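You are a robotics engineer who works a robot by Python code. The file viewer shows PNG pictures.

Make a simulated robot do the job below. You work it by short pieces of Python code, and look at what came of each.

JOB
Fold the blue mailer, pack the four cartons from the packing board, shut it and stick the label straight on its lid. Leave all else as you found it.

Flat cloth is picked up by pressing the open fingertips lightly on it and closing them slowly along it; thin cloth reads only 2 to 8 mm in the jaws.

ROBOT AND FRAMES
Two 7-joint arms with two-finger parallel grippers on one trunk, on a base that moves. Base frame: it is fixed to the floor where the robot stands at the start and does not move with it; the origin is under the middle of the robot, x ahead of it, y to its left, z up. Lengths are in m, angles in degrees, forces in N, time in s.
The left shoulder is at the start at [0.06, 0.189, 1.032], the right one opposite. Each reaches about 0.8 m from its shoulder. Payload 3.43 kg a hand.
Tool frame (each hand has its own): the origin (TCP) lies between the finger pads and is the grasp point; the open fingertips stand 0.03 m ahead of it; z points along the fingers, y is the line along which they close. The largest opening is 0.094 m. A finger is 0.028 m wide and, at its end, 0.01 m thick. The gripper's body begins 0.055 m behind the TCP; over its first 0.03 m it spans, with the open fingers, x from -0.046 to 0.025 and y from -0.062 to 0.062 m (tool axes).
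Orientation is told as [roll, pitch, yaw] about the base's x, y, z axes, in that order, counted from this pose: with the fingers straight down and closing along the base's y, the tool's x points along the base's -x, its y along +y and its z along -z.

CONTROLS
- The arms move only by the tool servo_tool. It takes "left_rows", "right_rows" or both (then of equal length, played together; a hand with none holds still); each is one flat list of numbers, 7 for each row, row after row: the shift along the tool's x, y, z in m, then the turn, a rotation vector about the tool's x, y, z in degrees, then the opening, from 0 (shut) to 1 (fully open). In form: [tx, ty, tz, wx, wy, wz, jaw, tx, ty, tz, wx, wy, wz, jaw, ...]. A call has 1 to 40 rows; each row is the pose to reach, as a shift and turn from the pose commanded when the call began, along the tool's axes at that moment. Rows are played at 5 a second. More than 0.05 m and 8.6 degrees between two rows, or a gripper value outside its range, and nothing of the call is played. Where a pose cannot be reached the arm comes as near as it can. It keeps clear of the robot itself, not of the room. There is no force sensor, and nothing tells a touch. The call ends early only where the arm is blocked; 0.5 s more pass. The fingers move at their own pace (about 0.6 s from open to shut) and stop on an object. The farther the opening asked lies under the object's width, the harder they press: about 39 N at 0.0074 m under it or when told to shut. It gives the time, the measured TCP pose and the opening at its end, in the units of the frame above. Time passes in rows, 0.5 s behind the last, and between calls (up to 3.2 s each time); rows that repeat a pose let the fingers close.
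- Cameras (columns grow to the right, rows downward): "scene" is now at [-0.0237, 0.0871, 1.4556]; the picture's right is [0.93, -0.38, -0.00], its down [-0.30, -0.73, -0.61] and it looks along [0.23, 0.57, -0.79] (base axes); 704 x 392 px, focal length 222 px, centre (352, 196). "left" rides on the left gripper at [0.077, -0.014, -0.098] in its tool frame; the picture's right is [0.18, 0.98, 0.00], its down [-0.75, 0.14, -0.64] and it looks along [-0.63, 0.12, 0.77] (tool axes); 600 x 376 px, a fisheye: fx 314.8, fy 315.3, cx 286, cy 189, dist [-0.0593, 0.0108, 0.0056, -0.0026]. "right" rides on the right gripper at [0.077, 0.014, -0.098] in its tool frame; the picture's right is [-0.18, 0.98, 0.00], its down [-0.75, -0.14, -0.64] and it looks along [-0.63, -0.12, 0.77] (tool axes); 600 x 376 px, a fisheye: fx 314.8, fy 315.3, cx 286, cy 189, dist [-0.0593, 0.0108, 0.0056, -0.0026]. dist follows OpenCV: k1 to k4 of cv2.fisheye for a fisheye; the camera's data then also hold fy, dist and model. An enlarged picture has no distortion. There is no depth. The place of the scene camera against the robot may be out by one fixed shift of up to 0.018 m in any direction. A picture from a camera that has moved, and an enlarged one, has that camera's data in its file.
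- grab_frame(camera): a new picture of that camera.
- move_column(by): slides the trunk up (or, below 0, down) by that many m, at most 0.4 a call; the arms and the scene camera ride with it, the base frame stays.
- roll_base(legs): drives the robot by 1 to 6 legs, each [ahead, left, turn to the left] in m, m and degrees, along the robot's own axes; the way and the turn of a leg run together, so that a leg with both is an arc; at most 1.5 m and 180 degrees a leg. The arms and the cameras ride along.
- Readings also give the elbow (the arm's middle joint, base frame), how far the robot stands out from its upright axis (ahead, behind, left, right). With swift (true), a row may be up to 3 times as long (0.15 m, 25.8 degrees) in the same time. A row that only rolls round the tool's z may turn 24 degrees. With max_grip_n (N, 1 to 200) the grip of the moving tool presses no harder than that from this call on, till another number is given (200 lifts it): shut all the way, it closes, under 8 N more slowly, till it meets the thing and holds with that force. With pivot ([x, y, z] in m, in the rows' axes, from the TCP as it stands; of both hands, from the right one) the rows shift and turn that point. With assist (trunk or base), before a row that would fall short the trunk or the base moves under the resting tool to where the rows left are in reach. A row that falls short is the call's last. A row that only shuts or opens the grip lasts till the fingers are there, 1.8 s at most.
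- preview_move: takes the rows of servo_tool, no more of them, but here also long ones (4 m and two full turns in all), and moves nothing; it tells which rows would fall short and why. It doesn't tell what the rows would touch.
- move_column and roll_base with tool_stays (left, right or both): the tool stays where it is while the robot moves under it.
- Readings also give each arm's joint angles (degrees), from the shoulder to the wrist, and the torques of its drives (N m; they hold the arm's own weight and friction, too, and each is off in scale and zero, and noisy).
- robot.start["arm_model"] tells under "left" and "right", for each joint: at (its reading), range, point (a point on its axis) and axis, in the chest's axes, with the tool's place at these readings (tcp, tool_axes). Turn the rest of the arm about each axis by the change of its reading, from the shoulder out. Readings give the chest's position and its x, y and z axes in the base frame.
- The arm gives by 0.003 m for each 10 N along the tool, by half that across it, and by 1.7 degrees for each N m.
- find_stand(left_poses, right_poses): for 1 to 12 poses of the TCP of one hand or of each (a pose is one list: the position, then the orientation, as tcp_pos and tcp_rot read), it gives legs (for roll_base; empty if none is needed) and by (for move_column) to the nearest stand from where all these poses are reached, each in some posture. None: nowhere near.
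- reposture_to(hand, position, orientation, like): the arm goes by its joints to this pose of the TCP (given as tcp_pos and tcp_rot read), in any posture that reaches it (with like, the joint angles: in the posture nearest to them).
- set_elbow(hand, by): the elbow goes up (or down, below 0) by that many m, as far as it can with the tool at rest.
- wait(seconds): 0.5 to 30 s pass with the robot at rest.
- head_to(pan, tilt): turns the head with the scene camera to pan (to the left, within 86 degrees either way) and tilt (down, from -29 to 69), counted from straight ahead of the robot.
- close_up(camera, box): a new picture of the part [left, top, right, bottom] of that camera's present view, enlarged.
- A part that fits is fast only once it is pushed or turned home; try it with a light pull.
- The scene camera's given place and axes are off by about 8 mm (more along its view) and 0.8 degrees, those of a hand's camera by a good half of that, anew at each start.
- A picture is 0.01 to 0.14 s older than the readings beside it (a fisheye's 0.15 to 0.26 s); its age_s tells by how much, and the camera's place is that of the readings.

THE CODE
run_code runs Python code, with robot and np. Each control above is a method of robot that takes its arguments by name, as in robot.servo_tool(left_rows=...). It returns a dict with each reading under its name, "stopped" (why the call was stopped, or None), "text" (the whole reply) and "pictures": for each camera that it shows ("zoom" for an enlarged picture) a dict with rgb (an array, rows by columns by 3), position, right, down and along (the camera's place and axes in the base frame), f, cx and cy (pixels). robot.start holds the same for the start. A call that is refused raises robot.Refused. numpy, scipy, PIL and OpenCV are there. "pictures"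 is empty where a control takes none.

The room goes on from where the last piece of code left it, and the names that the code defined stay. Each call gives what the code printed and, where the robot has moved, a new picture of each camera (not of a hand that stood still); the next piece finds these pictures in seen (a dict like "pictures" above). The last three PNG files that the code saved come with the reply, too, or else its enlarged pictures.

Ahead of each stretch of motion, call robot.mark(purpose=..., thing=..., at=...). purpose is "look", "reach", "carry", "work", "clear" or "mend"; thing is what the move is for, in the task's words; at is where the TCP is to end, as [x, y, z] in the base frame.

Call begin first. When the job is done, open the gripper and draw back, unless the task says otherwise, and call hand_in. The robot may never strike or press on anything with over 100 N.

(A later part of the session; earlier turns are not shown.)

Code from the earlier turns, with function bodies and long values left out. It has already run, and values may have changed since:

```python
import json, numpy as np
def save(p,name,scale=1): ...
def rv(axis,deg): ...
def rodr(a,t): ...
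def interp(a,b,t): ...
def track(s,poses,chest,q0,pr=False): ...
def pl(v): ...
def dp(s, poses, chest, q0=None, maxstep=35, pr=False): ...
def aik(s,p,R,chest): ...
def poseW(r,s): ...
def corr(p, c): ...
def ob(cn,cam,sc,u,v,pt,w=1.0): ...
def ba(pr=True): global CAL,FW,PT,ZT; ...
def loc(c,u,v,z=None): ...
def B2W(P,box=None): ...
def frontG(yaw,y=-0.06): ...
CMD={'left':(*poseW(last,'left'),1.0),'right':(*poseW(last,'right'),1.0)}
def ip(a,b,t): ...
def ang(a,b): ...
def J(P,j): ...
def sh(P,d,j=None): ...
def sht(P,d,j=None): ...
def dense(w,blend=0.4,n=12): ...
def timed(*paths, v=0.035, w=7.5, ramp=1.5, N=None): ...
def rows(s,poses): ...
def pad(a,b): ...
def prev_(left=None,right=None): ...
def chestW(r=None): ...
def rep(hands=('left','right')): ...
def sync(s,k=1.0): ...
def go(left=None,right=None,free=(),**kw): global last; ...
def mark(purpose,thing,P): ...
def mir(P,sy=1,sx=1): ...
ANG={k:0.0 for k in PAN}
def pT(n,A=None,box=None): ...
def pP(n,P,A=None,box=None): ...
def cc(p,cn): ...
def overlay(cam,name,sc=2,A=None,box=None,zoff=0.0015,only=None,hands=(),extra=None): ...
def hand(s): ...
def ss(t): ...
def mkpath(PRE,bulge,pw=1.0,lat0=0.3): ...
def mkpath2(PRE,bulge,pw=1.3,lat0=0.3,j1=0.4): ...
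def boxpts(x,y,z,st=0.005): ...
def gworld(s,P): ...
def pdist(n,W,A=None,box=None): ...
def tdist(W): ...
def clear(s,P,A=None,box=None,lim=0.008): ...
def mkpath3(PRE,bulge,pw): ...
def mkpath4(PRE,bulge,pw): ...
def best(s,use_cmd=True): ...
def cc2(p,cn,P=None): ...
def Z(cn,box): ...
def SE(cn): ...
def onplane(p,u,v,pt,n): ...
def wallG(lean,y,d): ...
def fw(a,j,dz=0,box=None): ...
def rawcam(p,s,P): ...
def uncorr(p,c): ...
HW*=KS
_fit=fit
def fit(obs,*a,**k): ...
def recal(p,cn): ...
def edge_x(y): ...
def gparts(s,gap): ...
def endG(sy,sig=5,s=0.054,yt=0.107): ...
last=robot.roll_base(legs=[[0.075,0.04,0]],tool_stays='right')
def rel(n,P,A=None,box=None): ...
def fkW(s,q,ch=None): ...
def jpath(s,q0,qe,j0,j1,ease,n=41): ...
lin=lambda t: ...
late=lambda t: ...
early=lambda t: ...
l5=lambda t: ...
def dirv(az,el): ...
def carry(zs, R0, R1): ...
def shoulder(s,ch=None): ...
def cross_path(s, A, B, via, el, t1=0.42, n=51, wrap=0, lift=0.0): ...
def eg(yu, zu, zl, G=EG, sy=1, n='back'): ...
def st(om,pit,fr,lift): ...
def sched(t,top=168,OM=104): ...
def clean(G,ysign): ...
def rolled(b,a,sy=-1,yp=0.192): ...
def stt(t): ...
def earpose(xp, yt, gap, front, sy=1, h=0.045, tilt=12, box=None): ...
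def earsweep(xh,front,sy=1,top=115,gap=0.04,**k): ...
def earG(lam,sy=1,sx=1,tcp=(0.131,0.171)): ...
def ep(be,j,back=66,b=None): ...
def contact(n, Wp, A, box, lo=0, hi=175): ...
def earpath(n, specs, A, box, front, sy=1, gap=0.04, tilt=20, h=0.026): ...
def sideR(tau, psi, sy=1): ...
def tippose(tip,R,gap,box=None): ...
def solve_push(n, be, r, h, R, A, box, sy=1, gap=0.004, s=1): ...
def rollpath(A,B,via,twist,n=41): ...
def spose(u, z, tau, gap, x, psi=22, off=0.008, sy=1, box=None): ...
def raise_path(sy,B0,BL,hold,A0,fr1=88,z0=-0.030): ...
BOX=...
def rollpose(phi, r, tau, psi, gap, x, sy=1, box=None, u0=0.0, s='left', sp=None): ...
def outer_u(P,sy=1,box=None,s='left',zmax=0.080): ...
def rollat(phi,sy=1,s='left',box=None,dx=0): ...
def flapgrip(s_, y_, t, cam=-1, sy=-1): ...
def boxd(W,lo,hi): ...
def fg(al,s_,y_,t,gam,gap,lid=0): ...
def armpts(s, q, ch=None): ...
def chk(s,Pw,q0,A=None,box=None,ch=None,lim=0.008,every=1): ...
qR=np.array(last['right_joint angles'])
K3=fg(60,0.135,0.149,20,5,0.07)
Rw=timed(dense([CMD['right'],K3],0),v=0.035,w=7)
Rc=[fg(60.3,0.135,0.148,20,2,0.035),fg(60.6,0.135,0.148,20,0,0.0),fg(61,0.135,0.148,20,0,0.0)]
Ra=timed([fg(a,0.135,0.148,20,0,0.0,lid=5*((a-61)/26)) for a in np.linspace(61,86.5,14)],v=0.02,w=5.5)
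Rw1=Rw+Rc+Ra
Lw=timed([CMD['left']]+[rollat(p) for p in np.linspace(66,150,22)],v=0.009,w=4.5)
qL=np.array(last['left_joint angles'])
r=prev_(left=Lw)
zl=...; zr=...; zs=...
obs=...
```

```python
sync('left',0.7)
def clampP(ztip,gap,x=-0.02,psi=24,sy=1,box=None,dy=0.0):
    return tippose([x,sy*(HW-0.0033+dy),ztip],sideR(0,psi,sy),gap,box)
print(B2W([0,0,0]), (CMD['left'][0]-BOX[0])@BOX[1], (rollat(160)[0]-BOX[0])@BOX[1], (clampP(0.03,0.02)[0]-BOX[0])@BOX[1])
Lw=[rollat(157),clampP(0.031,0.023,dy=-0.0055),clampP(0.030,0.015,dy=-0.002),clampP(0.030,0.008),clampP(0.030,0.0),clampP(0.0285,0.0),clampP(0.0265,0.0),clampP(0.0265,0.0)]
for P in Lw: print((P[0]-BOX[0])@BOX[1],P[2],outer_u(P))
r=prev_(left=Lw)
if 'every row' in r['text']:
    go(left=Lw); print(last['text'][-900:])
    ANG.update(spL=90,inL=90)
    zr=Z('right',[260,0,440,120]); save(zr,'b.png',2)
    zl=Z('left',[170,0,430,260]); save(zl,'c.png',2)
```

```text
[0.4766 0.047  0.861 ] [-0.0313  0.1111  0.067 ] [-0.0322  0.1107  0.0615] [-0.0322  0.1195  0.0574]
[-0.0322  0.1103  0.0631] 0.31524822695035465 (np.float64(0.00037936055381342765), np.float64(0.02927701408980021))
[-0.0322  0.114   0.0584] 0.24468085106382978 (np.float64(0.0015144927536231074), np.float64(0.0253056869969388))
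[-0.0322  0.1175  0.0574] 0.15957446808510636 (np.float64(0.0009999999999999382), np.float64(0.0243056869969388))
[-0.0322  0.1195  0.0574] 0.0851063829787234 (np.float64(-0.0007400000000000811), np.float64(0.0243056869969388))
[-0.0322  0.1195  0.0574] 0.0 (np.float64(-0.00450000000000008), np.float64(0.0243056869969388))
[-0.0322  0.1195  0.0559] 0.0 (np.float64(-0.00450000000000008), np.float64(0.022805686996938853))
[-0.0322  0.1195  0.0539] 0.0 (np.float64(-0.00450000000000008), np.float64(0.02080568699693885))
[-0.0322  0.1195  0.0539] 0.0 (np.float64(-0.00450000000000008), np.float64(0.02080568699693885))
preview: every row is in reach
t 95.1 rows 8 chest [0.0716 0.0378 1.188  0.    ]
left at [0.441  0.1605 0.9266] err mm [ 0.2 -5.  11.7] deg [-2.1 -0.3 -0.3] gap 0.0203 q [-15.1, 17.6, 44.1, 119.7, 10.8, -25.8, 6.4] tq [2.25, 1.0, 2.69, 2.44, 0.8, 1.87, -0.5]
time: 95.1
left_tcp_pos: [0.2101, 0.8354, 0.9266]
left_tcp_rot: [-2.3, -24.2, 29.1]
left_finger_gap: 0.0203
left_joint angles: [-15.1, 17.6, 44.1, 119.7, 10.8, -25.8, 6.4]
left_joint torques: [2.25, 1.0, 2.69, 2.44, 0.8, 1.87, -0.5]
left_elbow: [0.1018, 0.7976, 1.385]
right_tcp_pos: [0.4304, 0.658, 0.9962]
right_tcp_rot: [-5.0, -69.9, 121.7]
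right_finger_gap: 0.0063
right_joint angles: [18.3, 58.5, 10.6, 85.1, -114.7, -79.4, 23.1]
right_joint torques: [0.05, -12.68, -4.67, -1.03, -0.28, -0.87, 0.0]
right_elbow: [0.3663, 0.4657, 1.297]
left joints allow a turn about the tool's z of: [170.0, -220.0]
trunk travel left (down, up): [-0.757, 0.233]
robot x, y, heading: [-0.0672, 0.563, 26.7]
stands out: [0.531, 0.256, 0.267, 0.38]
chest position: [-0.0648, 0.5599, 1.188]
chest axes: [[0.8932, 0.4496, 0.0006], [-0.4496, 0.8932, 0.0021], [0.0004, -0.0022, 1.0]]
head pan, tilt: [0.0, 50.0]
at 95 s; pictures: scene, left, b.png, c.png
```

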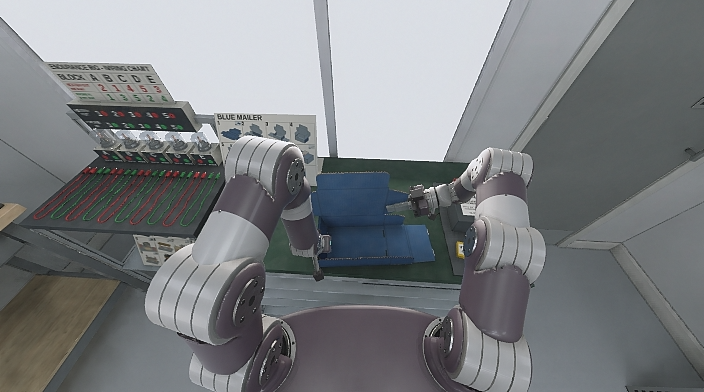

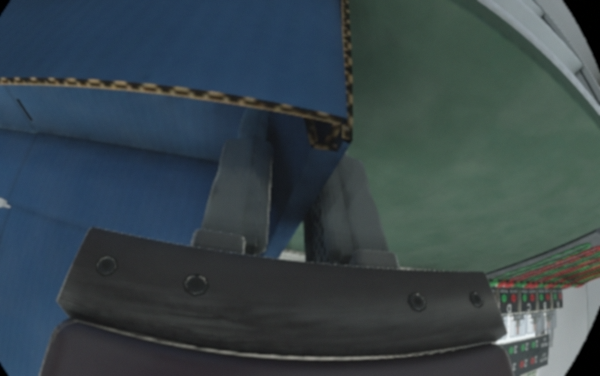

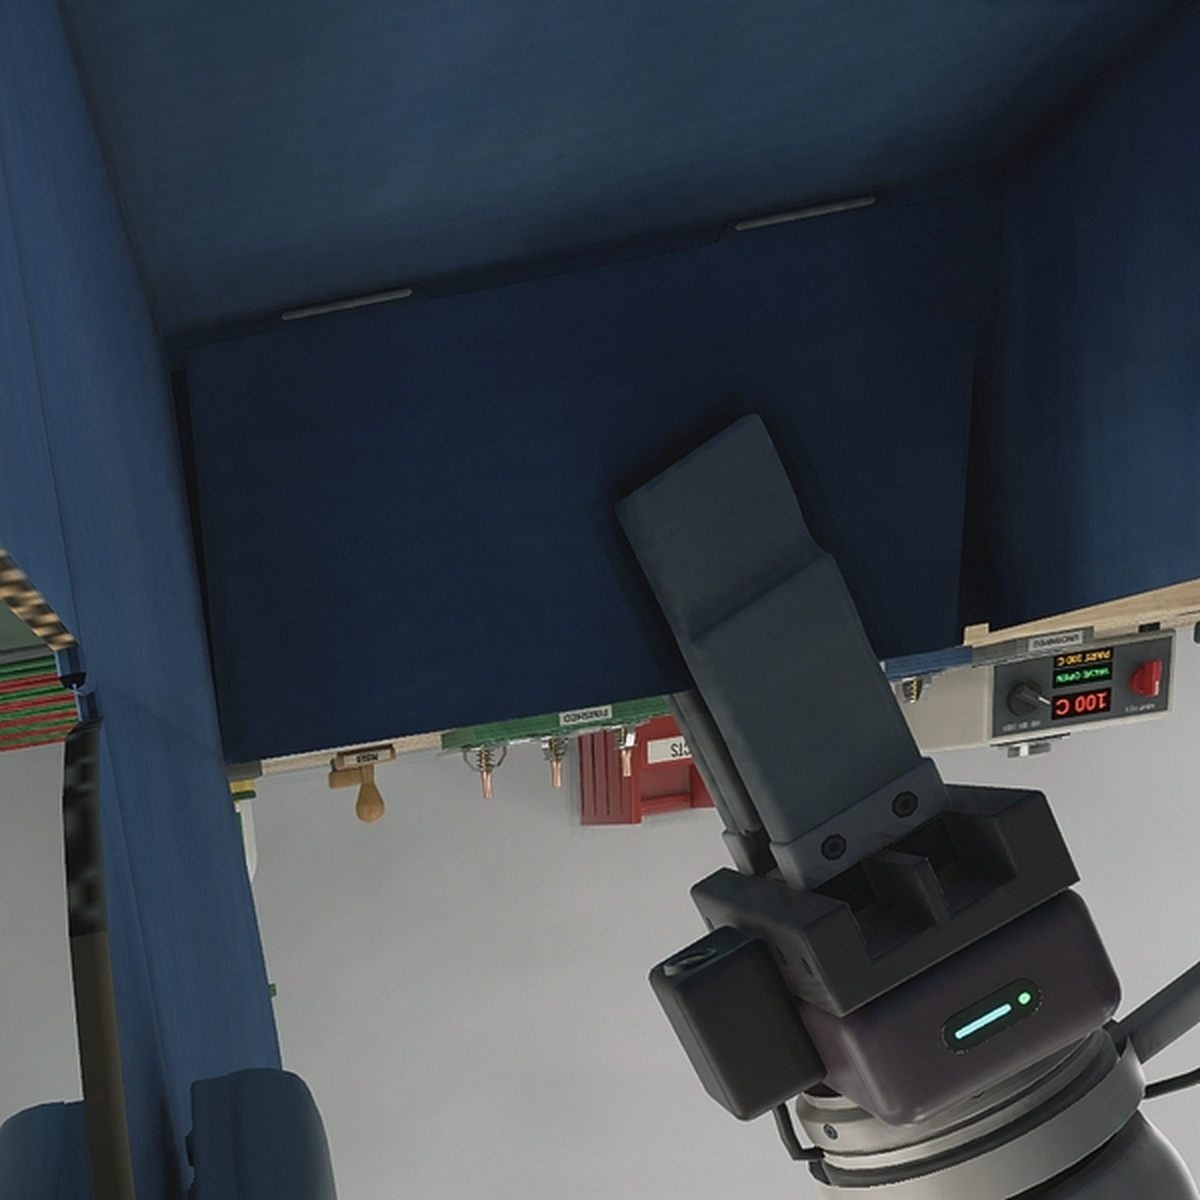

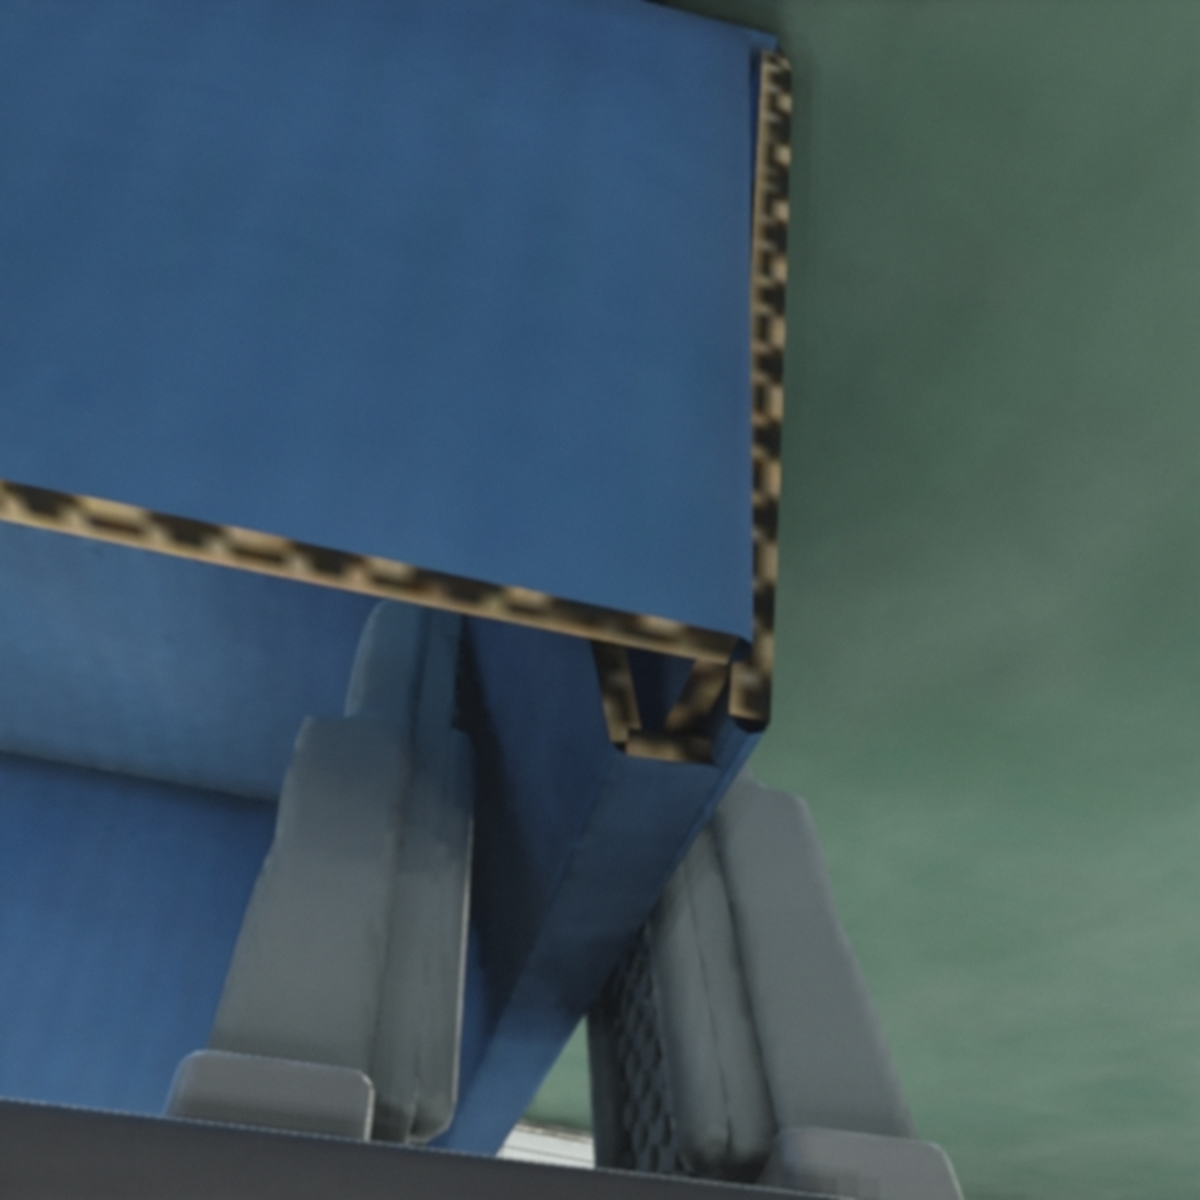

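```python
M=poseW(last,'left'); print((M[0]-BOX[0])@BOX[1])
T=(M[0]+np.array([0,0.0025,0.001]),rv(BOX[1][:,0],-1.5)@M[1],0.0)
Lw=[ip(CMD['left'],T,0.6),T,T,T]
mark('work','left inner wall tabs',T)
go(left=Lw); print([l for l in last['text'].split('\n') if 'click' in l.lower() or 'hear' in l.lower()])
zr=Z('right',[260,0,440,120]); save(zr,'b.png',2)
zl=Z('left',[170,0,430,260]); save(zl,'c.png',2)
```

```text
[-0.0321  0.1145  0.0656]
t 96.1 rows 4 chest [0.0755 0.0409 1.1875 0.    ]
left at [0.4408 0.1641 0.9285] err mm [-0.2  1.2  0.9] deg [-0.4 -0.  -0.1] gap 0.0161 q [-13.7, 16.5, 44.9, 120.4, 5.8, -26.5, 10.2] tq [-0.75, -8.6, -7.06, -1.9, -0.19, -0.67, -0.25]
[]
at 96 s; pictures: scene, left, b.png, c.png
```

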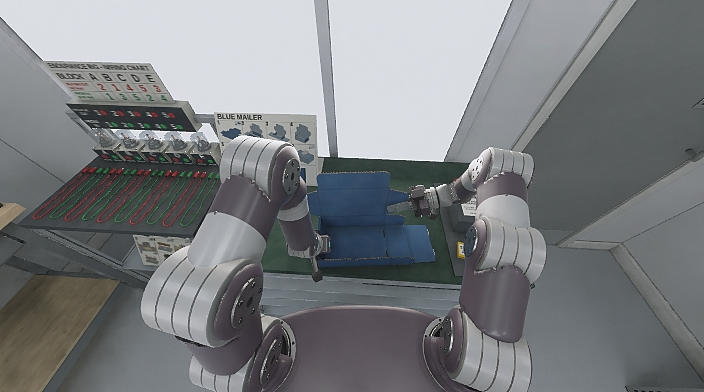

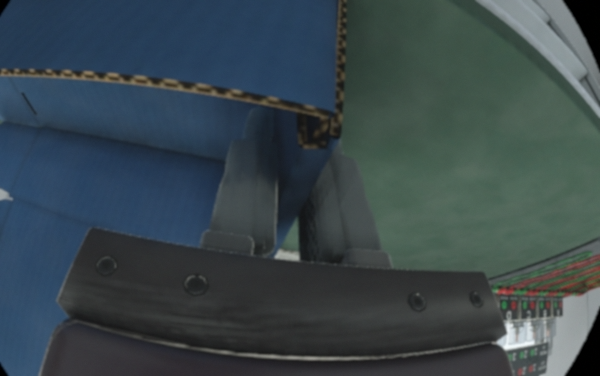

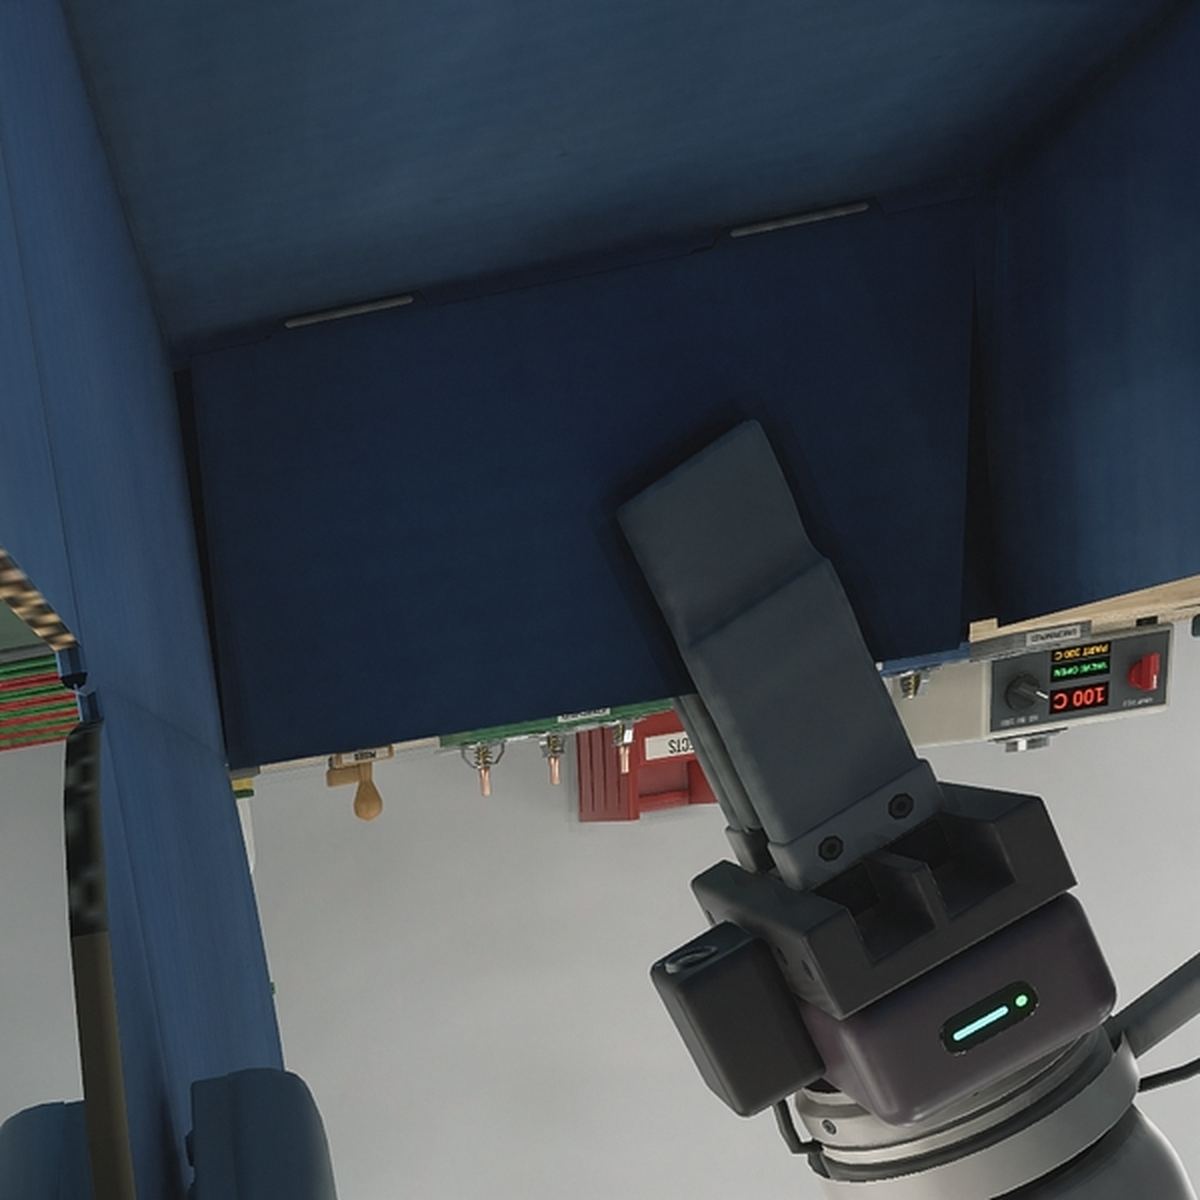

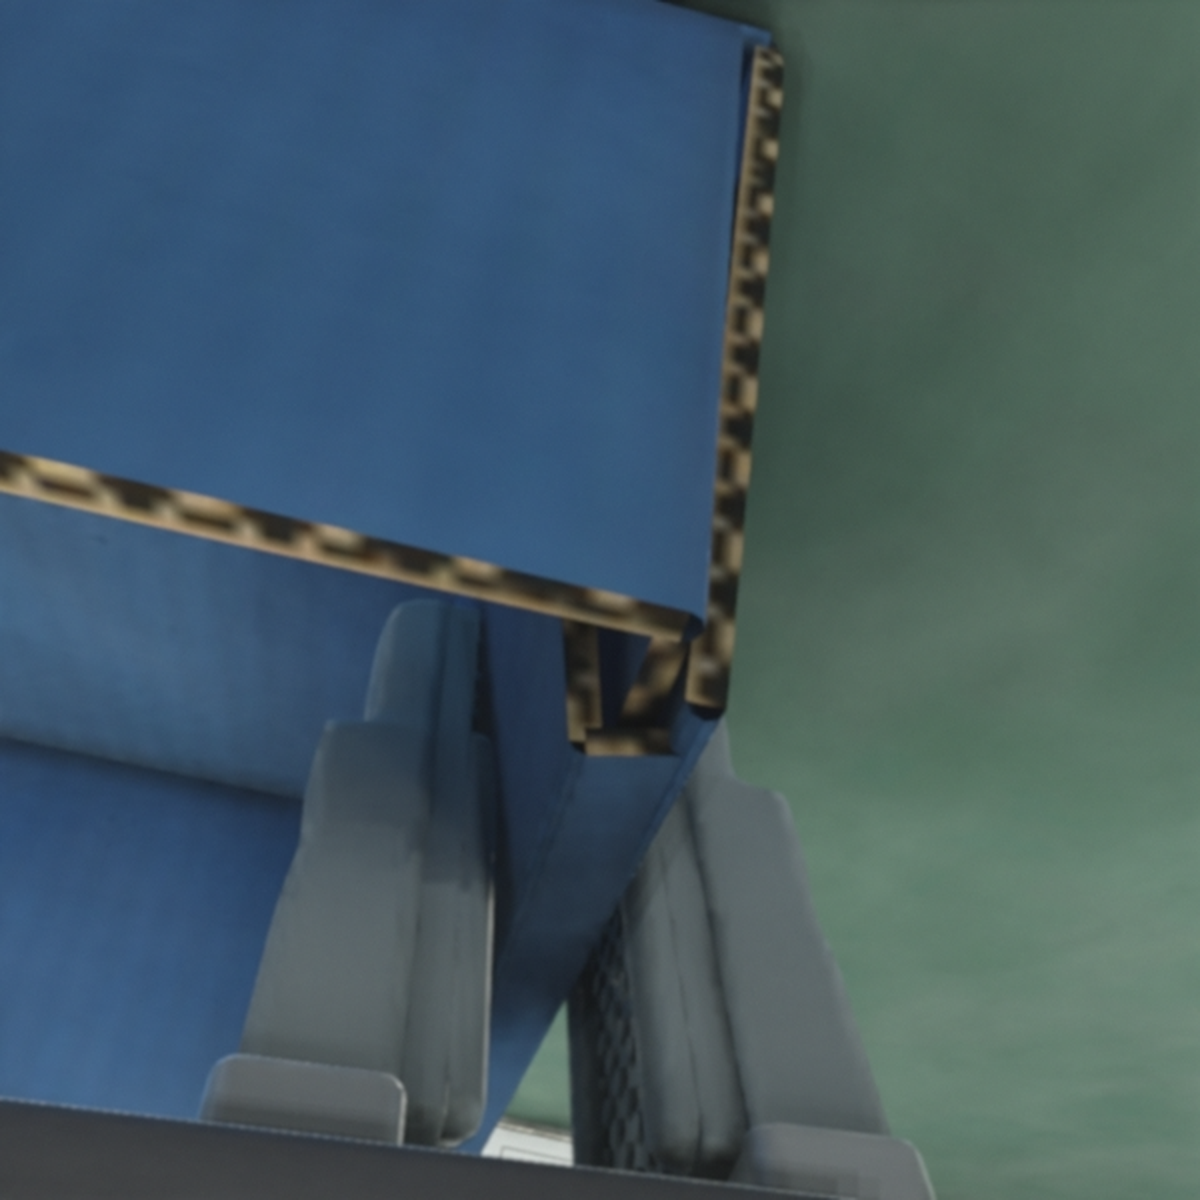

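```python
zr2=Z('right',[285,0,385,60]); 
im=np.asarray(zr2['rgb']).astype(float); im=(255*(im/90).clip(0,1)**0.8).astype(np.uint8); zr2b=dict(zr2,rgb=im); save(zr2b,'a.png',2)
obs=[(zl,2,767,50,'outL',(-0.0805,0.124,0)),(zl,2,707,705,'outL',(-0.0805,0.2008,0)),(zl,2,690,628,'front',(-0.1571,0.1198,0)),(zl,2,585,741,'spL',(-0.076,0.2072,0)),
(zr,2,194,358,'inL',(0.0736,0.2828,-0.0012)),(zr,2,975,197,'inL',(-0.0736,0.2828,-0.0012)),(zr,2,232,768,'inL',(0.076,0.2072,-0.0012))]
zs=Z('scene',[290,170,400,280]); save(zs,'b.png',2)
overlay(zr2b,'c.png',2,only=['bottom','inL'],zoff=0.0)
```

```text
at 96 s; pictures: a.png, b.png, c.png
```

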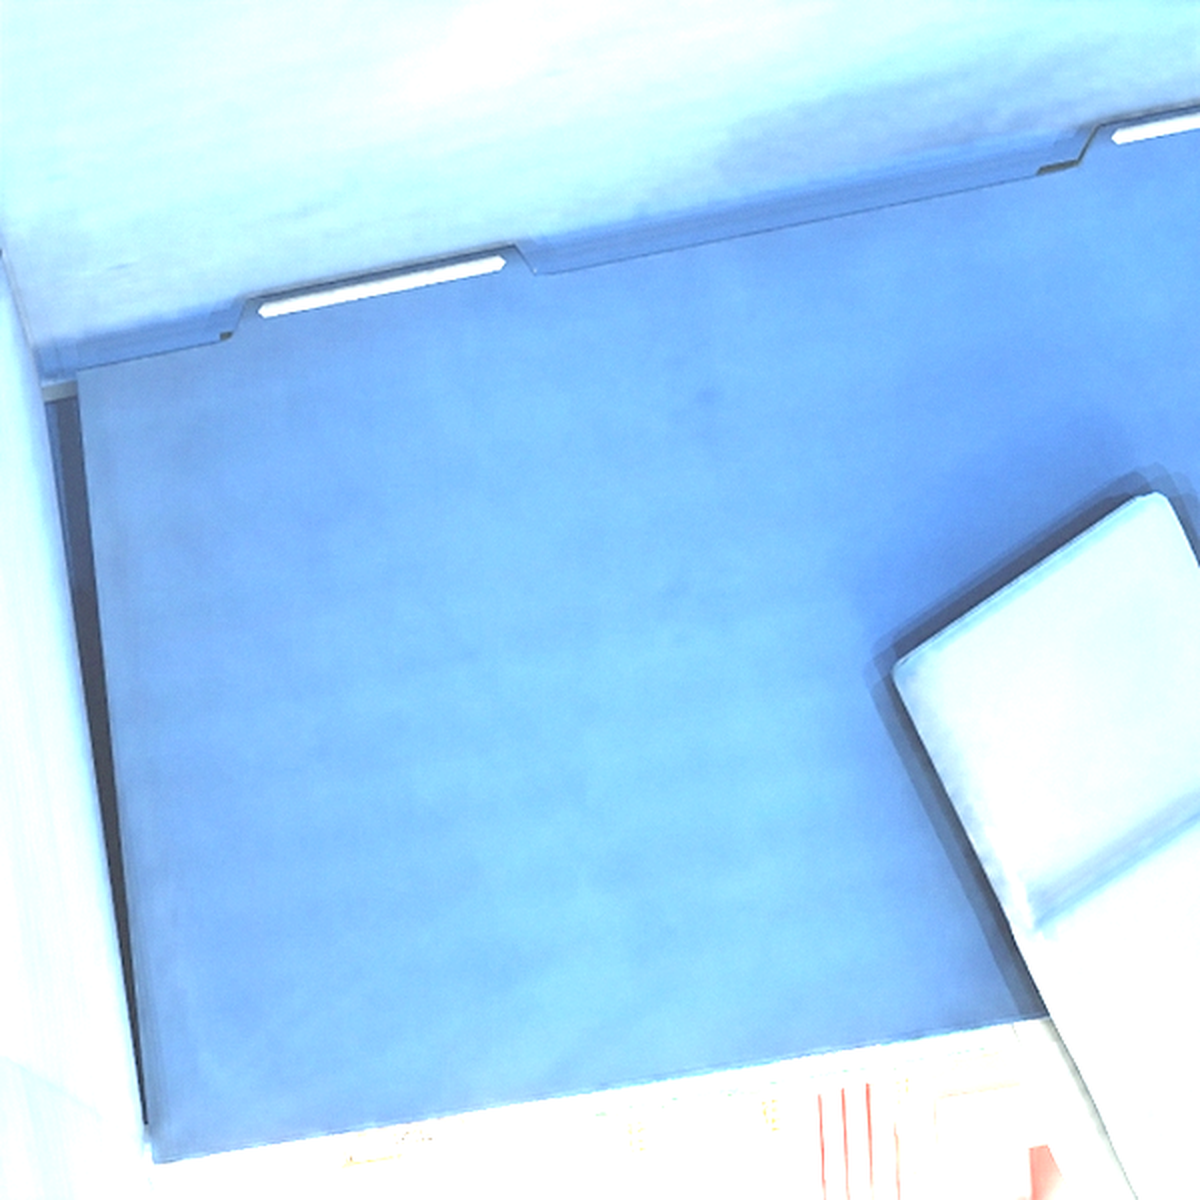

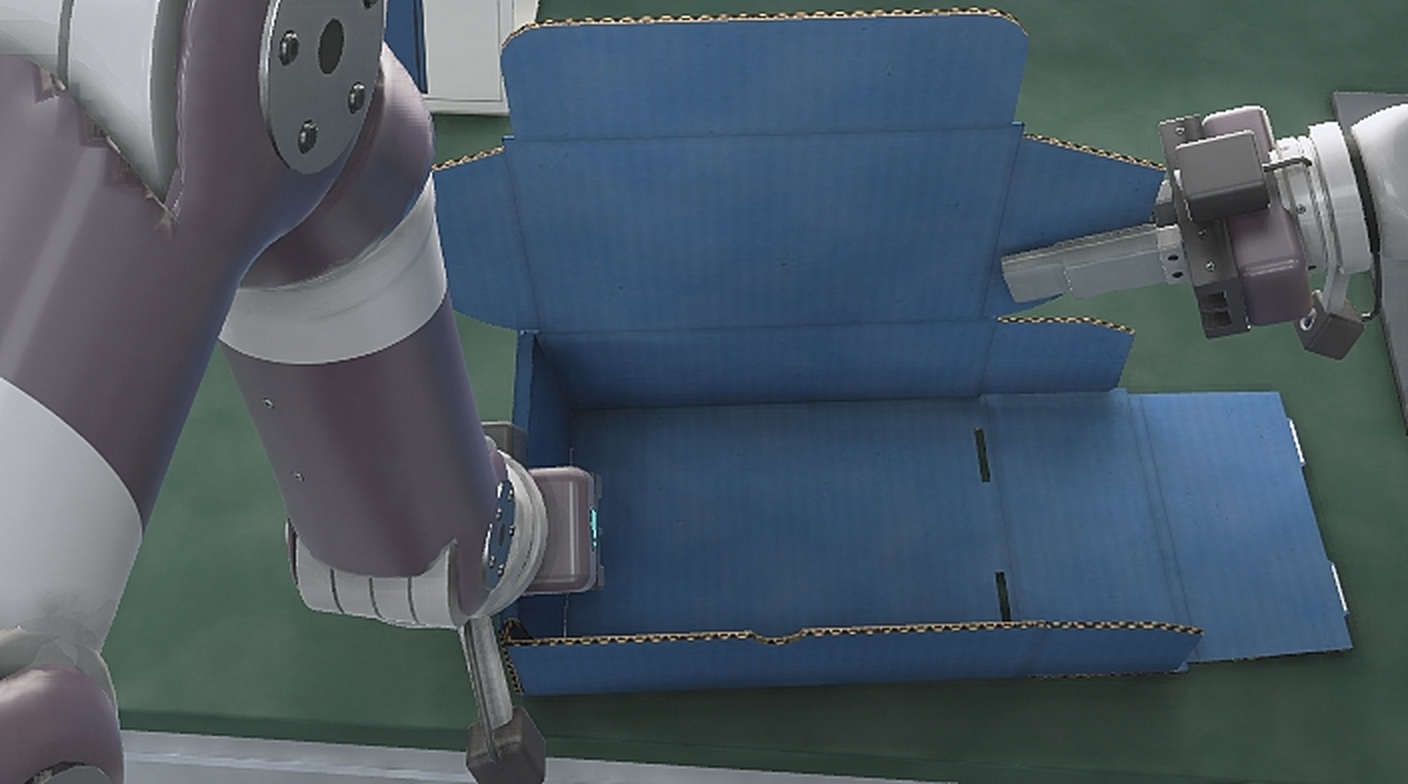

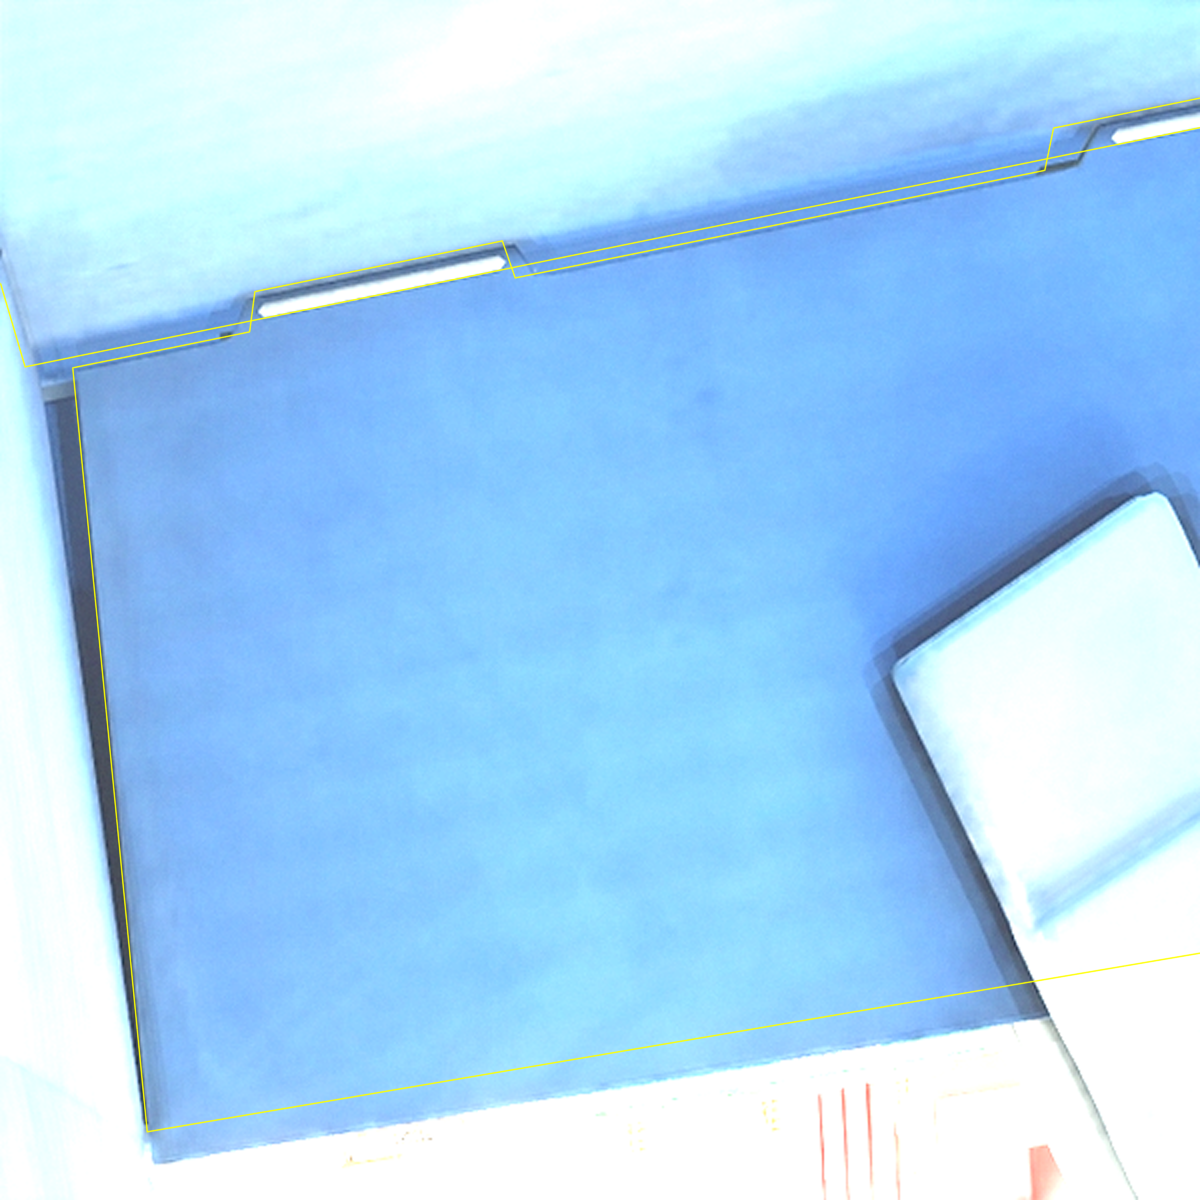

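```python
obs+=[(zs,2,1280,393,'inR',(0.0736,-0.2828)),(zs,2,1352,650,'inR',(-0.0736,-0.2828)),(zs,2,1127,390,'outR',(0.0805,-0.2008)),(zs,2,1201,632,'feR',(-0.1392,-0.1938,0))]
b,A=_fit(obs,['front','outL','spL','inL'],'xyw',setit=True,pri=60)
M=poseW(last,'left'); print((M[0]-BOX[0])@BOX[1], outer_u((M[0],M[1],0.0161/0.094)))
def clampP(ztip,gap,x=-0.02,psi=24,sy=1,box=None,dy=0.0,tau=0):
    return tippose([x,sy*(HW-0.0033+dy),ztip],sideR(tau,psi,sy),gap,box)
Lw=[clampP(0.040,0.026,dy=-0.0045,tau=2),clampP(0.030,0.029,dy=-0.005,tau=0),clampP(0.020,0.029,dy=-0.0045,tau=-1.5),clampP(0.0185,0.027,dy=-0.004,tau=-2),clampP(0.0185,0.016,dy=-0.001,tau=-2),clampP(0.019,0.0,dy=0.001,tau=-2),clampP(0.019,0.0,dy=0.001,tau=-2)]
for P in Lw: print((P[0]-BOX[0])@BOX[1],P[2],outer_u(P),clear('left',P,lim=0.004))
```

```text
box [0.4768 0.0463 0.861 ] rpy [0.  0.  1.9] {'front': np.float64(84.6), 'outL': np.float64(89.6), 'spL': np.float64(66.0), 'inL': np.float64(104.8)} res mm [1.4 1.2 1.2 0.6 1.6 0.2 0.8 1.7 1.5 0.8 0.5]
[-0.0321  0.119   0.0675] (np.float64(0.0007480775185356792), np.float64(0.03321265785584381))
[-0.0322  0.1159  0.0674] 0.2765957446808511 (np.float64(0.0037933520933748563), np.float64(0.03350646739440754)) f+/outL:3.2
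[-0.0322  0.1145  0.0574] 0.30851063829787234 (np.float64(0.005069999999999901), np.float64(0.0243056869969388)) 
[-0.0322  0.1142  0.0474] 0.30851063829787234 (np.float64(0.004022918656924189), np.float64(0.014689036432631973)) f+/outL:3.2 f+/spL:3.2 f-/inL:3.9
[-0.0322  0.1145  0.0459] 0.28723404255319146 (np.float64(0.002768252375791695), np.float64(0.013276708581651418)) f+/outL:2.0 f+/spL:2.0 f-/inL:2.0
[-0.0322  0.1175  0.0459] 0.1702127659574468 (np.float64(0.0004583684745467704), np.float64(0.013091283349908165)) f+/feL:3.3 f+/outL:-0.3 f+/spL:-0.3 f-/inL:-1.5
[-0.0322  0.1195  0.0464] 0.0 (np.float64(-0.005620706971075619), np.float64(0.013309155818565064)) f+/feL:-1.5 f+/outL:-1.5 f+/spL:-1.2 f+/inL:-0.6 f-/feL:-1.5 f-/outL:0.7 f-/spL:-1.2 f-/inL:-1.5
[-0.0322  0.1195  0.0464] 0.0 (np.float64(-0.005620706971075619), np.float64(0.013309155818565064)) f+/feL:-1.5 f+/outL:-1.5 f+/spL:-1.2 f+/inL:-0.6 f-/feL:-1.5 f-/outL:0.7 f-/spL:-1.2 f-/inL:-1.5
at 96 s; pictures: none, as the robot has not moved
```

```python
r=prev_(left=Lw)
if 'every row' in r['text']:
    mark('work','left inner wall tabs',Lw[-1])
    go(left=Lw); print([l for l in last['text'].split('\n') if not l.startswith(('left','right','chest','head','stands','robot','trunk'))])
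    def bright(z,m=110): 
        im=np.asarray(z['rgb']).astype(float); return dict(z,rgb=(255*(im/m).clip(0,1)**0.9).astype(np.uint8))
    zr=Z('right',[260,0,440,120]); save(bright(zr,140),'b.png',2)
    zl=Z('left',[170,0,430,260]); save(zl,'c.png',2)
```

```text
preview: every row is in reach
t 98.3 rows 7 chest [0.0747 0.0404 1.1877 0.    ]
left at [0.4411 0.1652 0.9084] err mm [0.4 0.6 1. ] deg [-1.1  0.1 -0.1] gap 0.013 q [-17.3, 21.5, 44.3, 118.1, 18.4, -27.7, 0.9] tq [0.24, -7.87, -6.13, -1.07, 0.06, -0.46, -0.37]
['time: 98.3']
at 98 s; pictures: scene, left, b.png, c.png
```

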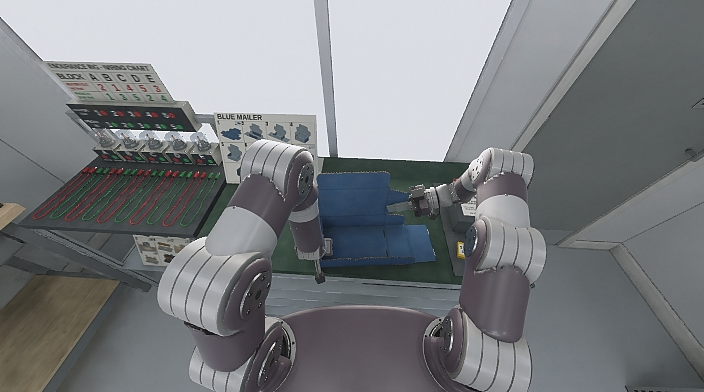

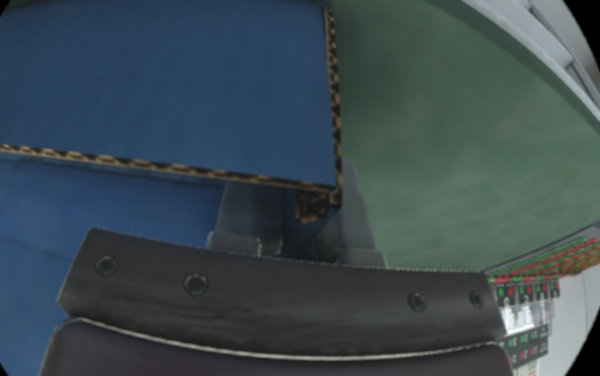

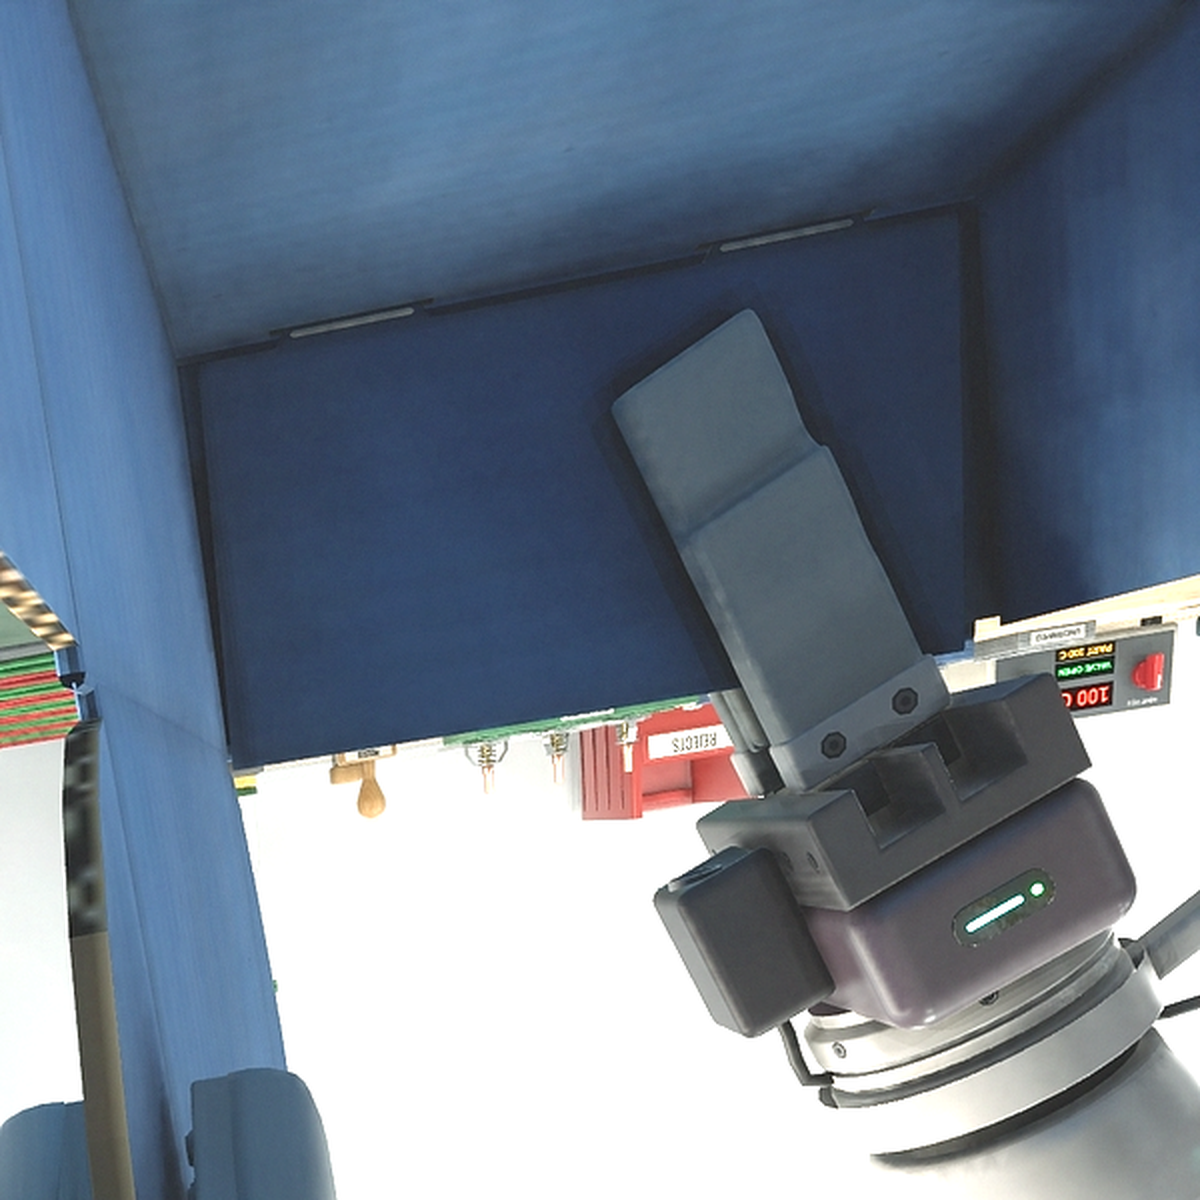

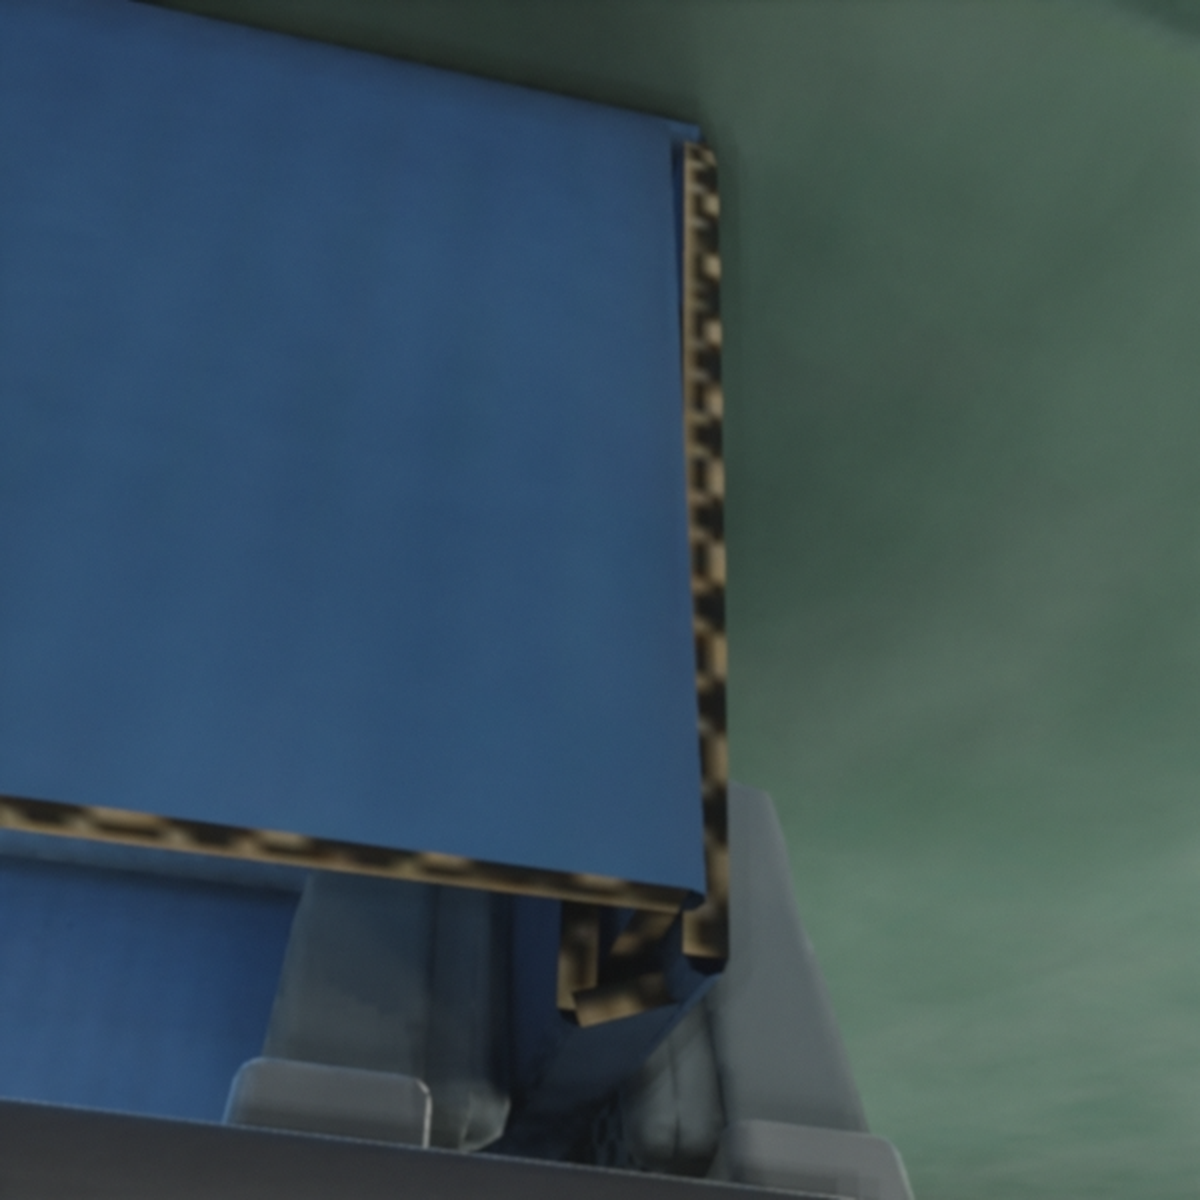

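```python
Lw=[clampP(z,0.0,dy=0.0005,tau=-1) for z in(0.019,0.017,0.0145,0.012,0.0105,0.0105)]
go(left=Lw,max_grip_n=14); print([l for l in last['text'].split('\n') if not l.startswith(('left','right','chest','head','stands','robot','trunk'))])
zr=Z('right',[260,0,440,120]); save(bright(zr,140),'b.png',2)
zl=Z('left',[170,0,430,260]); save(zl,'c.png',2)
```

```text
t 99.7 rows 6 chest [0.0746 0.0388 1.1872 0.    ]
left at [0.4421 0.1638 0.9035] err mm [ 1.4 -0.8  4.6] deg [-0.4 -0.  -0.1] gap 0.014 q [-17.0, 22.5, 44.9, 117.0, 17.4, -28.2, 1.6] tq [0.61, -4.02, -2.76, -0.09, 0.21, 0.35, -0.13]
['time: 99.7']
at 100 s; pictures: scene, left, b.png, c.png
```

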